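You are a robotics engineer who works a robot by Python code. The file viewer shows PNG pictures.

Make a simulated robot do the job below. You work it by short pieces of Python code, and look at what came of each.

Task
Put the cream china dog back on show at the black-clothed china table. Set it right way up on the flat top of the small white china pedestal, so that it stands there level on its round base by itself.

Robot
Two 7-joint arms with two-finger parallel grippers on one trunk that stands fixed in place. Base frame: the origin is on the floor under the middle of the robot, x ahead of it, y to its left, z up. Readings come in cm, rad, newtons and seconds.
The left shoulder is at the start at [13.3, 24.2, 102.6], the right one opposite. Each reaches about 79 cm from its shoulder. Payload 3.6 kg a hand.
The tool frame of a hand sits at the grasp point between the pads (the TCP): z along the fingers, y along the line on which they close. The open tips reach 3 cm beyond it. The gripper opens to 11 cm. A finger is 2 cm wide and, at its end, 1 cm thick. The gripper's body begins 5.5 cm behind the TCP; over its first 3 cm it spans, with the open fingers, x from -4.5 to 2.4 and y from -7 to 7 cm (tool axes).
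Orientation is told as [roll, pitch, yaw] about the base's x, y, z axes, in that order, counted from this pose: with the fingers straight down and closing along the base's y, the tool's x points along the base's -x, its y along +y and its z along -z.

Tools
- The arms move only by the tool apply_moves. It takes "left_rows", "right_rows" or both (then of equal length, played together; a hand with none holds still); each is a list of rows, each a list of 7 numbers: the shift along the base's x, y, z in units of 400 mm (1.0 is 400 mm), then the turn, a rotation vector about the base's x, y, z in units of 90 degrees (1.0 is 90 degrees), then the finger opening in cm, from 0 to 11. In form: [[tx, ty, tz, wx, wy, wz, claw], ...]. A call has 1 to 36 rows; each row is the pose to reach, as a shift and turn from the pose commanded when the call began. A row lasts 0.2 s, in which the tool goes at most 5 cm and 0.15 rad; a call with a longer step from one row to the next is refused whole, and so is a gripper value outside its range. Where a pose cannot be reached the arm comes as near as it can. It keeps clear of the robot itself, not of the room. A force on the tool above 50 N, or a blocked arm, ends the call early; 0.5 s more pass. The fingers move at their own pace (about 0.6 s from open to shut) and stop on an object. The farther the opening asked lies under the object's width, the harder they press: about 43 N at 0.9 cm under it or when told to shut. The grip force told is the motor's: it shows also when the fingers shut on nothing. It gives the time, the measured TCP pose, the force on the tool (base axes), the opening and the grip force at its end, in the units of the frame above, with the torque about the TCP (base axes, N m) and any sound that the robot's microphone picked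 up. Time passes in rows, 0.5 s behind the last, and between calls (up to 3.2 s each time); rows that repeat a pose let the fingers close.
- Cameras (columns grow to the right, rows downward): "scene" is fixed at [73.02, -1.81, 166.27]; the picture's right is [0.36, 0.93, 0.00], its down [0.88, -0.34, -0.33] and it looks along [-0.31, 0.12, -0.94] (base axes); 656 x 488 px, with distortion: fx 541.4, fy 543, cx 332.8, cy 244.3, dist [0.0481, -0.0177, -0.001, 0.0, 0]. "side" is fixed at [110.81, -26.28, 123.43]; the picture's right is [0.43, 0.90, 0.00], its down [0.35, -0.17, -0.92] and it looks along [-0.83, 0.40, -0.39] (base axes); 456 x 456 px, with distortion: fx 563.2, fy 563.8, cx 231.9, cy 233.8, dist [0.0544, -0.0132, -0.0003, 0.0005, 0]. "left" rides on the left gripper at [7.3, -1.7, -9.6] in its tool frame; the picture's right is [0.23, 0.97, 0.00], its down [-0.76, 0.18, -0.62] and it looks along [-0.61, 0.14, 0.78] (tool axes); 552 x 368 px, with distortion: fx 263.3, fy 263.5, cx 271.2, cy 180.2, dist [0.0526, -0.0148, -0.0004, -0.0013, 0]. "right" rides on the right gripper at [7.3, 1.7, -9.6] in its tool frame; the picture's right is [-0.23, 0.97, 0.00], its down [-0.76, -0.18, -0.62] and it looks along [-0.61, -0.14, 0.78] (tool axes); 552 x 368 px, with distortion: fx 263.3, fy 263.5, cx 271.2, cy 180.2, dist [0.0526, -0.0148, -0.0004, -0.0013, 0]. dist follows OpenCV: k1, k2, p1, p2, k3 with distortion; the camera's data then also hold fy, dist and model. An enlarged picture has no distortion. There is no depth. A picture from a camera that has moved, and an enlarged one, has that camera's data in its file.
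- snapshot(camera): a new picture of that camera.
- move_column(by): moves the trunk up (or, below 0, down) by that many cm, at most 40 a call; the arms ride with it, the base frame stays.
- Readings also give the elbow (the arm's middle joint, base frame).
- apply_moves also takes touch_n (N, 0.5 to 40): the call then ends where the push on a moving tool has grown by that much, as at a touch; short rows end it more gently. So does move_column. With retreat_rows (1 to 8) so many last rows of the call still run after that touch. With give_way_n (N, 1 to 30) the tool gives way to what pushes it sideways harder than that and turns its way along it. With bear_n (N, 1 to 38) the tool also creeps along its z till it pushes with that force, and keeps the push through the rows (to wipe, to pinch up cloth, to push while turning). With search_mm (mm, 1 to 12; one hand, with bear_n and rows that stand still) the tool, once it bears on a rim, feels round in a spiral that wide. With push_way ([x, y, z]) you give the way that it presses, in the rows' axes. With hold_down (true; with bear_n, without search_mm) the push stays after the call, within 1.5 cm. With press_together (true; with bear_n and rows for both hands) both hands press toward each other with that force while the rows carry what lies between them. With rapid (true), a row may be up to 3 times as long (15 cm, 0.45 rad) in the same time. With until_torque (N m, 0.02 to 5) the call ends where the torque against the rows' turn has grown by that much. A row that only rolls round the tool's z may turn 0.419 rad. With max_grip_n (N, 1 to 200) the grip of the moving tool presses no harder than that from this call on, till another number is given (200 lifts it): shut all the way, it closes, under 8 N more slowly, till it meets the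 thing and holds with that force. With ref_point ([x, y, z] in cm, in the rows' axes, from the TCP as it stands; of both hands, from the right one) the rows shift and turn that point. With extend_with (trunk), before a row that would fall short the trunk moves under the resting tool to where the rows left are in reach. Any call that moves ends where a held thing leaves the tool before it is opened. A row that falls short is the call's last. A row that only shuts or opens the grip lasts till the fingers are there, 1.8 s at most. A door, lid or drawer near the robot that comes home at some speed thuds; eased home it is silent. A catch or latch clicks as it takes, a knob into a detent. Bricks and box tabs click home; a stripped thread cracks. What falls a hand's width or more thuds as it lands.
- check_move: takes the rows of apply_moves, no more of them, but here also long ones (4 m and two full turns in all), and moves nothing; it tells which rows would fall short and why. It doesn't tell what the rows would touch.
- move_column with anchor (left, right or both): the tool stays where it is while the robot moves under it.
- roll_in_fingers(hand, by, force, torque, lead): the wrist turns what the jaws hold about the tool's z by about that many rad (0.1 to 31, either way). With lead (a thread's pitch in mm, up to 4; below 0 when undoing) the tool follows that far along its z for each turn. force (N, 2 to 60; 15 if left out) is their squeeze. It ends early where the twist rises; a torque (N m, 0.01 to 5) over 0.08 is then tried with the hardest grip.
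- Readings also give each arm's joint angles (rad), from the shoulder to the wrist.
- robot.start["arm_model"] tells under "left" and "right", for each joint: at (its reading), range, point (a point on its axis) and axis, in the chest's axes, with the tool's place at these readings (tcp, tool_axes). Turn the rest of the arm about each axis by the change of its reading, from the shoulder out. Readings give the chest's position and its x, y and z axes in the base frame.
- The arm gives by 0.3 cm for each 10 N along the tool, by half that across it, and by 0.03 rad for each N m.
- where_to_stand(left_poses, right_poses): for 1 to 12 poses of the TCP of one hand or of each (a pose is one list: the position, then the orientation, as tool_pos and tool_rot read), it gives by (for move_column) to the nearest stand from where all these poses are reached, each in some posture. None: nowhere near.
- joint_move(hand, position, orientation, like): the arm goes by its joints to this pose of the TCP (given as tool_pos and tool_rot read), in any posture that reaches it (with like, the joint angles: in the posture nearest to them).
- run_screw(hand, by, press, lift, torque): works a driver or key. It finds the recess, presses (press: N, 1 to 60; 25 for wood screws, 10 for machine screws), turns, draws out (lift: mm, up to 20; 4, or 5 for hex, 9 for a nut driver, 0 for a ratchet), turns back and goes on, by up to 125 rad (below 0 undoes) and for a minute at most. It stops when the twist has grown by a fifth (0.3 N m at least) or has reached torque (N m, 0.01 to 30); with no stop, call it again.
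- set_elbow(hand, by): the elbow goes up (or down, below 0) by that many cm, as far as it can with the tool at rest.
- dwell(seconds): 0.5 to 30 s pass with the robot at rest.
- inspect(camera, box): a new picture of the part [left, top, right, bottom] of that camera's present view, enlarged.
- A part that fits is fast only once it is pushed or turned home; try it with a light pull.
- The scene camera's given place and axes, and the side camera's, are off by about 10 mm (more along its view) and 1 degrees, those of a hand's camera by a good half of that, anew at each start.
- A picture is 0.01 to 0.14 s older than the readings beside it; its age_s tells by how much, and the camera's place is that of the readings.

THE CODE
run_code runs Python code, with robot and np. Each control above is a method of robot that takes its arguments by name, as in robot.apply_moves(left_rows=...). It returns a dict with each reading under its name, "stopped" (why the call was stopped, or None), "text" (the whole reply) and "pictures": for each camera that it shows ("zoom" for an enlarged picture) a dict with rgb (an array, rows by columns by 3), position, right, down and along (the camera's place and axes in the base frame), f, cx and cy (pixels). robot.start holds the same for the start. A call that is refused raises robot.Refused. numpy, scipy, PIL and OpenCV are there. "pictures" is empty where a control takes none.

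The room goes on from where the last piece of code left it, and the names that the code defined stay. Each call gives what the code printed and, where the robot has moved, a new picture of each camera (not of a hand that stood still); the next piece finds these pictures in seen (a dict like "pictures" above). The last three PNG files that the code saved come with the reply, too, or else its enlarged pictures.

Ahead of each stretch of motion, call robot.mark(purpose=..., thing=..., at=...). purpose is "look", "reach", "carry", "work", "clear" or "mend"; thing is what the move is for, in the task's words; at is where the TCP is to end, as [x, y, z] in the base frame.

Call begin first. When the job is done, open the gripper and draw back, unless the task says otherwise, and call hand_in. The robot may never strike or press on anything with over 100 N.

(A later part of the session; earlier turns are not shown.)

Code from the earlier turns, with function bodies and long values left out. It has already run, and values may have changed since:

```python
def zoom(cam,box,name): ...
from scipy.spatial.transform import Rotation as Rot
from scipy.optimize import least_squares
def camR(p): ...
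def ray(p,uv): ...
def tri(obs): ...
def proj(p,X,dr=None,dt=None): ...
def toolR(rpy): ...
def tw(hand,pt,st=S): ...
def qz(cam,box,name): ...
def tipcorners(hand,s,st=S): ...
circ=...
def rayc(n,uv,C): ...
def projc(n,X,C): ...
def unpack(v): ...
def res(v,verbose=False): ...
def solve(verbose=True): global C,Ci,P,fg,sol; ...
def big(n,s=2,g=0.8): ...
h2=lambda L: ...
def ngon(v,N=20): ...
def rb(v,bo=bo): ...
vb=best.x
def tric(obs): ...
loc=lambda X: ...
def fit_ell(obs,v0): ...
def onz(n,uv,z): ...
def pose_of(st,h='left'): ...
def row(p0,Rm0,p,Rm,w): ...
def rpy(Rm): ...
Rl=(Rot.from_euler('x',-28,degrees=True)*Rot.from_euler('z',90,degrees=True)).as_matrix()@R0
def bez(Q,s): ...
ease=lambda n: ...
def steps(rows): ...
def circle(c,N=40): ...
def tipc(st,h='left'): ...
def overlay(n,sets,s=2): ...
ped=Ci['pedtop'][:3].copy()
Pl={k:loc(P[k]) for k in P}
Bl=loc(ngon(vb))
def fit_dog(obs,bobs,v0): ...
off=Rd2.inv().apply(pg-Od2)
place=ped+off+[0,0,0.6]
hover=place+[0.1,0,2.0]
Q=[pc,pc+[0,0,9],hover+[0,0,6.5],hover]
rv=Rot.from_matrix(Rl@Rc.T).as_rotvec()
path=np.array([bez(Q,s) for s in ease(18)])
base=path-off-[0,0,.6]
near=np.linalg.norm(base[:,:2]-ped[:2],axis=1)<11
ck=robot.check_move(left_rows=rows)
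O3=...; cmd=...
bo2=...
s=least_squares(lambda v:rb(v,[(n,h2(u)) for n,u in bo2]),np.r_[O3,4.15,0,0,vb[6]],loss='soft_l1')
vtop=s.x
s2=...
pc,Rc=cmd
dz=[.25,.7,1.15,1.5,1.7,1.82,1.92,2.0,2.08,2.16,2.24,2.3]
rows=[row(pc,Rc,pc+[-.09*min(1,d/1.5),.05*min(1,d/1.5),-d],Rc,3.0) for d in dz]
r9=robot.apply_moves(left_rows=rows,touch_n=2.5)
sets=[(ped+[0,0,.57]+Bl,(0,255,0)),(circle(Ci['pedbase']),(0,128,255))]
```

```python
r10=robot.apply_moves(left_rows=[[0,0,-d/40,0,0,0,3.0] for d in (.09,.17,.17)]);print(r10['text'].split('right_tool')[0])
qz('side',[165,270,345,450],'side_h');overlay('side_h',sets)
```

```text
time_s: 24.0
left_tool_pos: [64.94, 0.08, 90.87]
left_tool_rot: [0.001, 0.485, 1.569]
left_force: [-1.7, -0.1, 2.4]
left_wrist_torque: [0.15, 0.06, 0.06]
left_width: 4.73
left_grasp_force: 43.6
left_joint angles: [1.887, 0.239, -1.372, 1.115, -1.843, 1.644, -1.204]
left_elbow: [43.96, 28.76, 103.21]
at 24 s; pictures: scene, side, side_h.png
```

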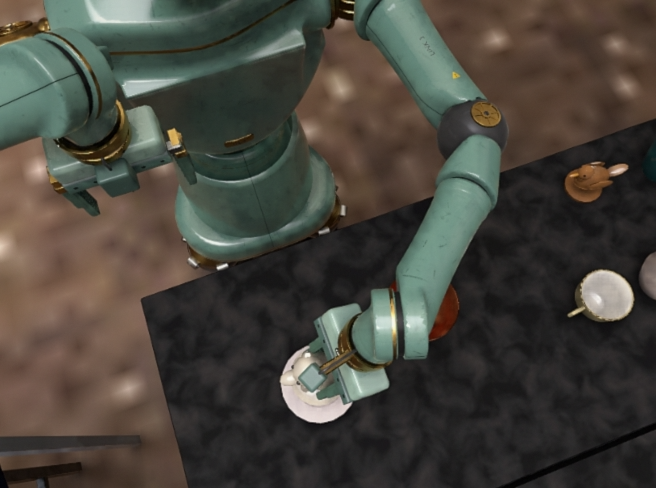

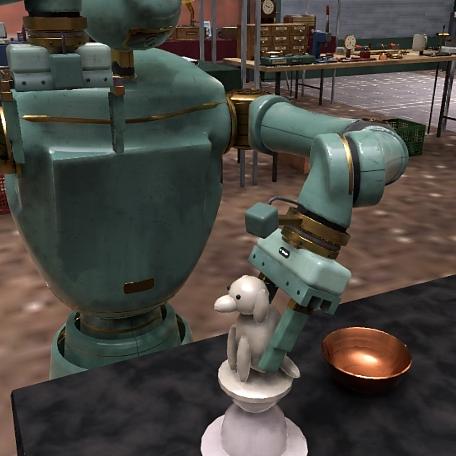

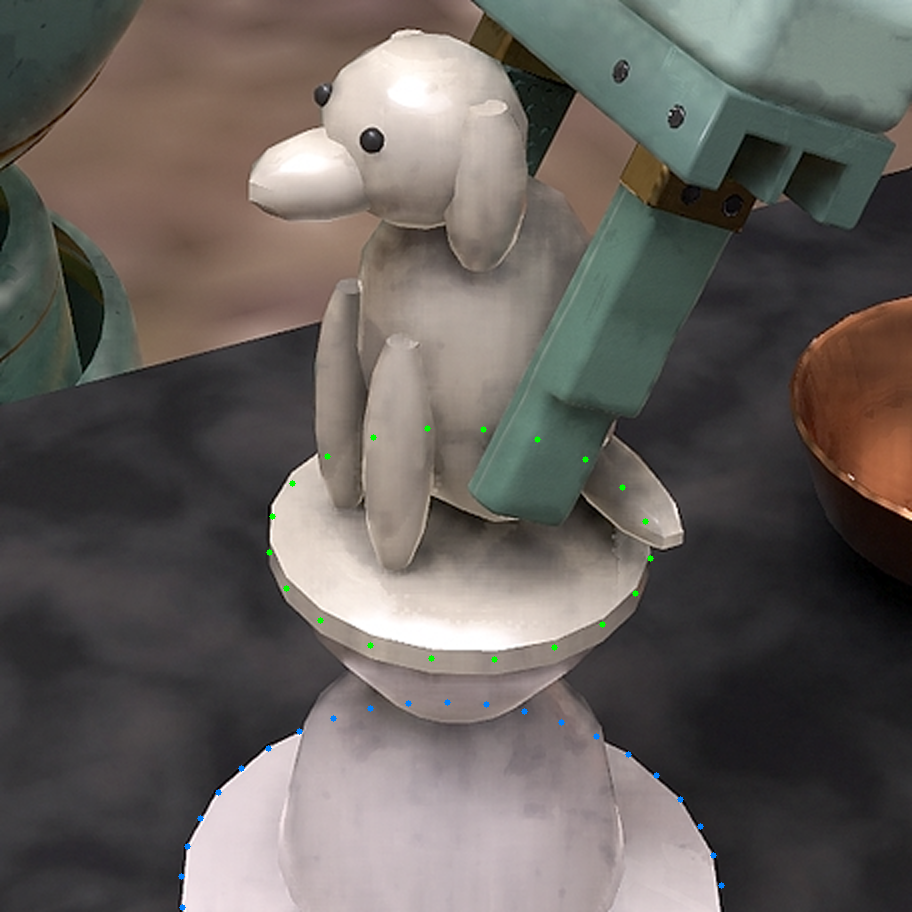

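```python
pc=np.array(r10['left_tool_pos']);back=pc-Rl[:,2]*17
robot.mark(purpose='clear',thing='cream china dog',at=[float(a) for a in back])
r11=robot.apply_moves(left_rows=[[0,0,0,0,0,0,5.3],[0,0,0,0,0,0,8.0]]);print(r11['text'].split('right_tool')[0])
if r11['stopped'] is None and r11['left_width']>7.3:
    rows=[row(pc,Rl,pc+(back-pc)*s,Rl,8+3*s) for s in ease(10)]
    r12=robot.apply_moves(left_rows=rows);print(r12['text'])
```

```text
time_s: 25.6
left_tool_pos: [65.01, 0.17, 90.88]
left_tool_rot: [0.003, 0.487, 1.568]
left_force: [0.2, -0.3, 0.0]
left_mean force: [-0.2, -0.11, 0.0]
left_wrist_torque: [0.01, 0.0, -0.02]
left_width: 7.97
left_grasp_force: 0.1
left_joint angles: [1.887, 0.243, -1.37, 1.121, -1.843, 1.644, -1.203]
left_elbow: [44.37, 28.81, 103.13]

time_s: 27.9
left_tool_pos: [64.98, 8.06, 105.73]
left_tool_rot: [0.001, 0.49, 1.569]
left_force: [-0.3, -0.2, 0.0]
left_wrist_torque: [0.02, 0.01, 0.01]
left_width: 11.0
left_grasp_force: 0.0
left_joint angles: [2.187, 0.333, -1.401, 0.974, -1.756, 1.976, -1.461]
left_elbow: [42.21, 31.91, 111.86]
right_tool_pos: [38.84, -13.73, 108.25]
right_tool_rot: [0.0, 0.002, 0.001]
right_force: [-0.2, 0.4, 0.9]
right_wrist_torque: [0.01, 0.02, 0.04]
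right_width: 10.99
right_grasp_force: 0.1
right_joint angles: [2.506, 0.654, -1.379, 2.014, -1.714, 2.311, -2.485]
right_elbow: [34.78, -41.09, 118.1]
left joints allow a turn about the tool's z of: [1.396, -4.538]
trunk travel left (down, up): [-14.6, 61.7]
chest position: [11.58, -0.01, 103.31]
chest axes: [[0.9479, 0.0, -0.3185], [0.0, 1.0, 0.0], [0.3185, 0.0, 0.9479]]
at 28 s; pictures: scene, left, side
```

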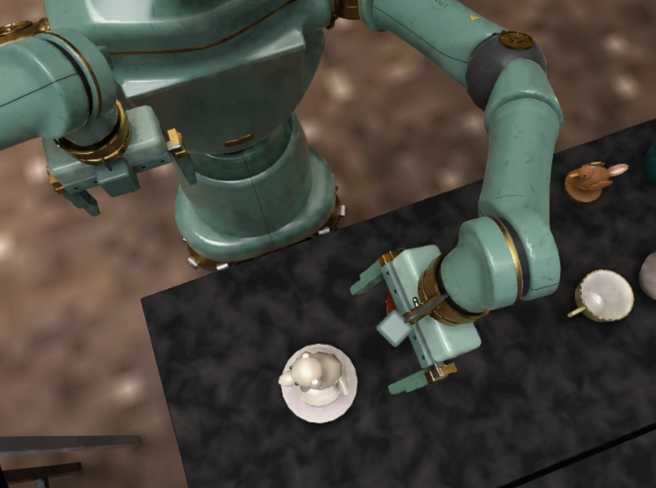

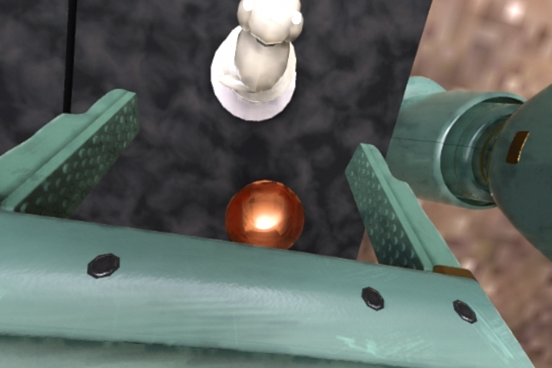

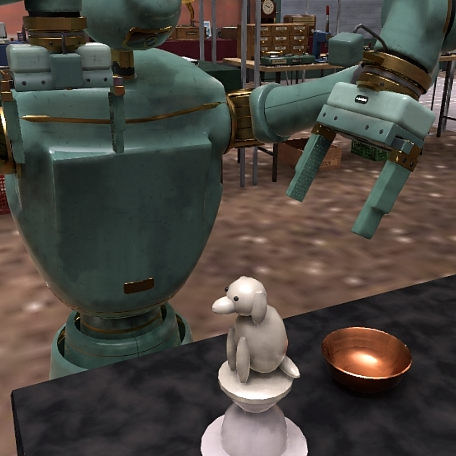

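```python
O4=ped+[0,0,.72]
sets=[(O4+np.array(list(Pl.values())),(255,0,0)),(O4+Bl,(0,255,0)),(circle(Ci['pedbase']),(0,128,255))]
qz('side',[165,270,345,450],'side_i');overlay('side_i',sets)
qz('scene',[268,335,372,430],'scene_i');overlay('scene_i',sets)
qz('left',[170,0,340,130],'left_i');overlay('left_i',sets)
```

```text
at 28 s; pictures: side_i.png, scene_i.png, left_i.png
```

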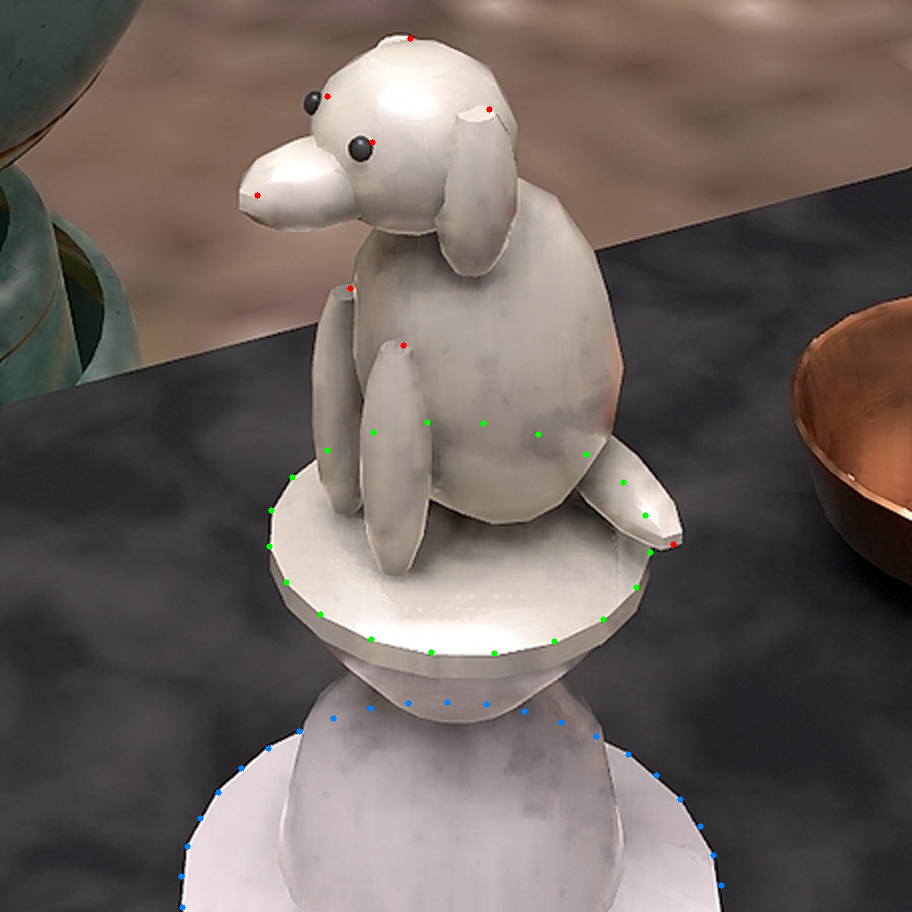

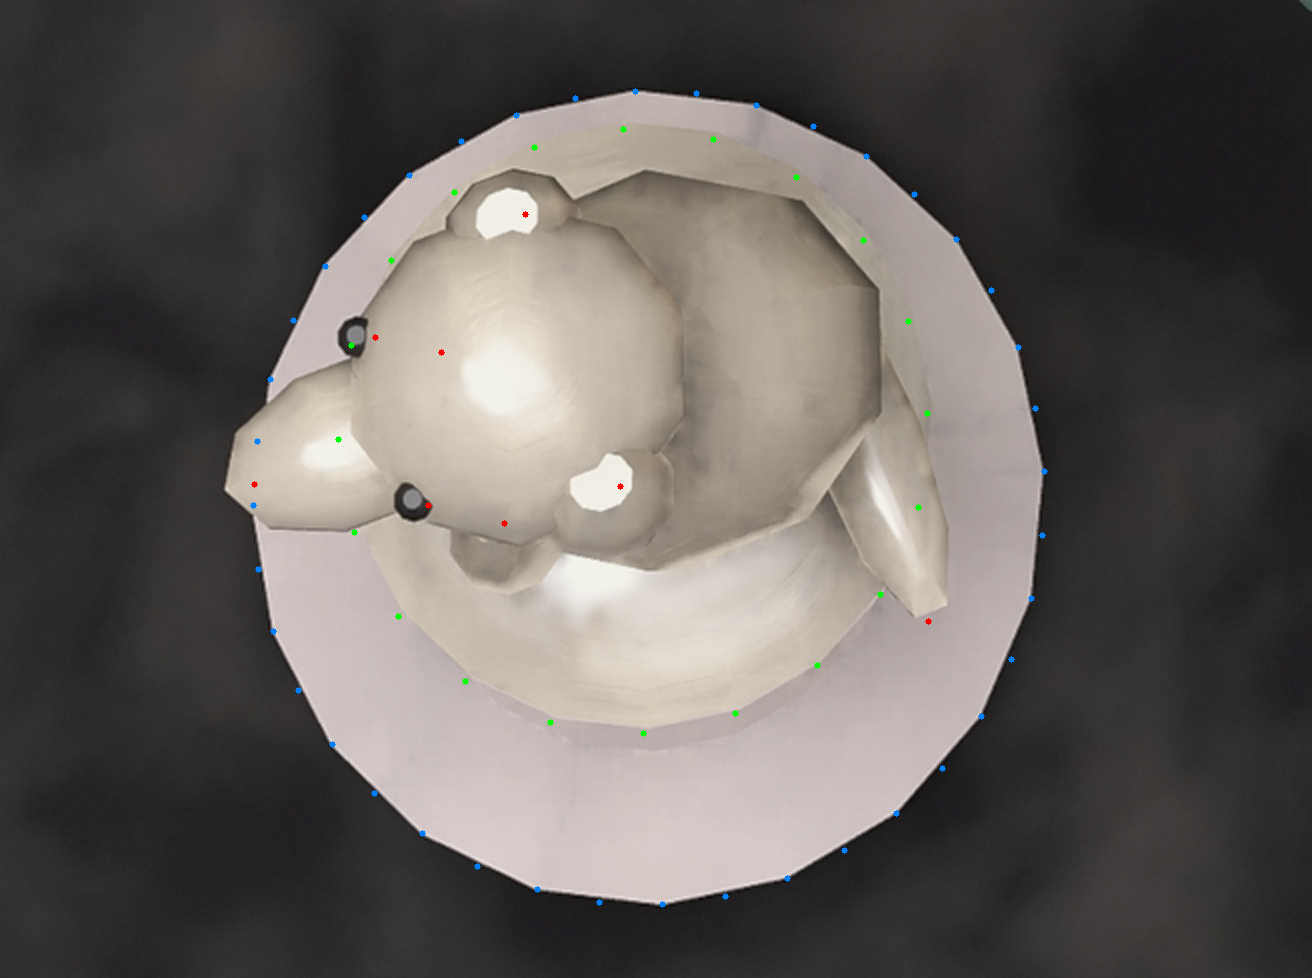

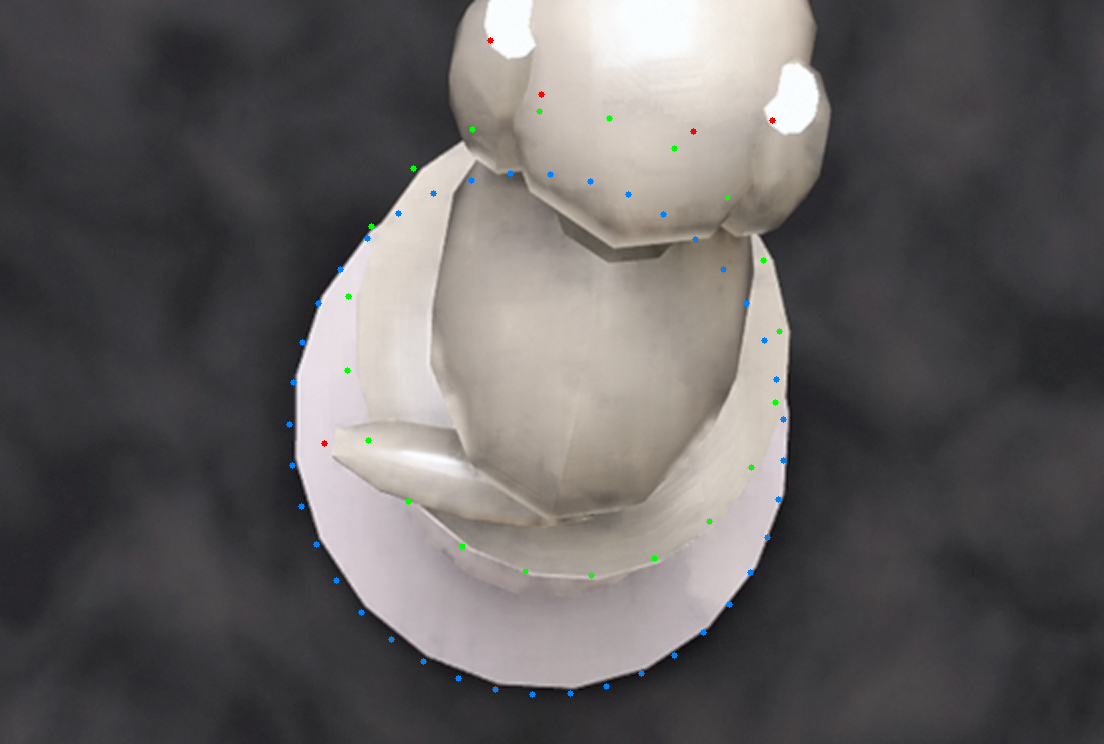

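```python
bo3=[('side_i',[(273,515),(270,551),(286,586),(322,618),(373,643),(434,655),(498,656),(558,644),(607,620),(639,588)]),
('scene_i',[(625,124),(716,134),(799,173),(932,408),(646,727),(738,708),(819,660),(553,717),(467,676),(401,611)])]
v4=fit_dog([('eyeL','side_i',(360,149)),('eyeR','side_i',(315,103)),('earL','side_i',(477,114)),('tail','side_i',(674,543)),('eyeL','scene_i',(413,502)),('eyeR','scene_i',(357,336)),('earR','scene_i',(508,214)),('earL','scene_i',(601,481))],bo3,np.r_[O4,0,0,0])
s=least_squares(lambda v:rb(v,[(n,h2(u)) for n,u in bo3]),np.r_[O4,4.15,0,0,vb[6]],loss='soft_l1');print(s.x[:4].round(2),np.degrees(s.x[4:6]).round(2),'underside z',round(s.x[2]-.57,2),'ped',ped.round(2))
s=min((least_squares(lambda v:rb(v,circ['pedtop'][1][:2]),np.r_[ped,3.6,0,0,ph],loss='soft_l1') for ph in np.linspace(0,.3,7)),key=lambda s:s.cost);print('pedestal top by the same two cameras',s.x[:4].round(2),np.degrees(s.x[4:6]).round(2))
```

```text
[64.98 -0.89 85.34] [ 1.35 -0.31 -0.03] 0.48
[64.97 -0.88 85.3   4.17] [ 0.43 -0.47] underside z 84.73 ped [65.03 -0.95 84.72]
pedestal top by the same two cameras [65.04 -0.97 84.78  3.6 ] [0.83 0.2 ]
at 28 s; pictures: none, as the robot has not moved
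```

Request:
hand_in()

```text
Handed in.
```

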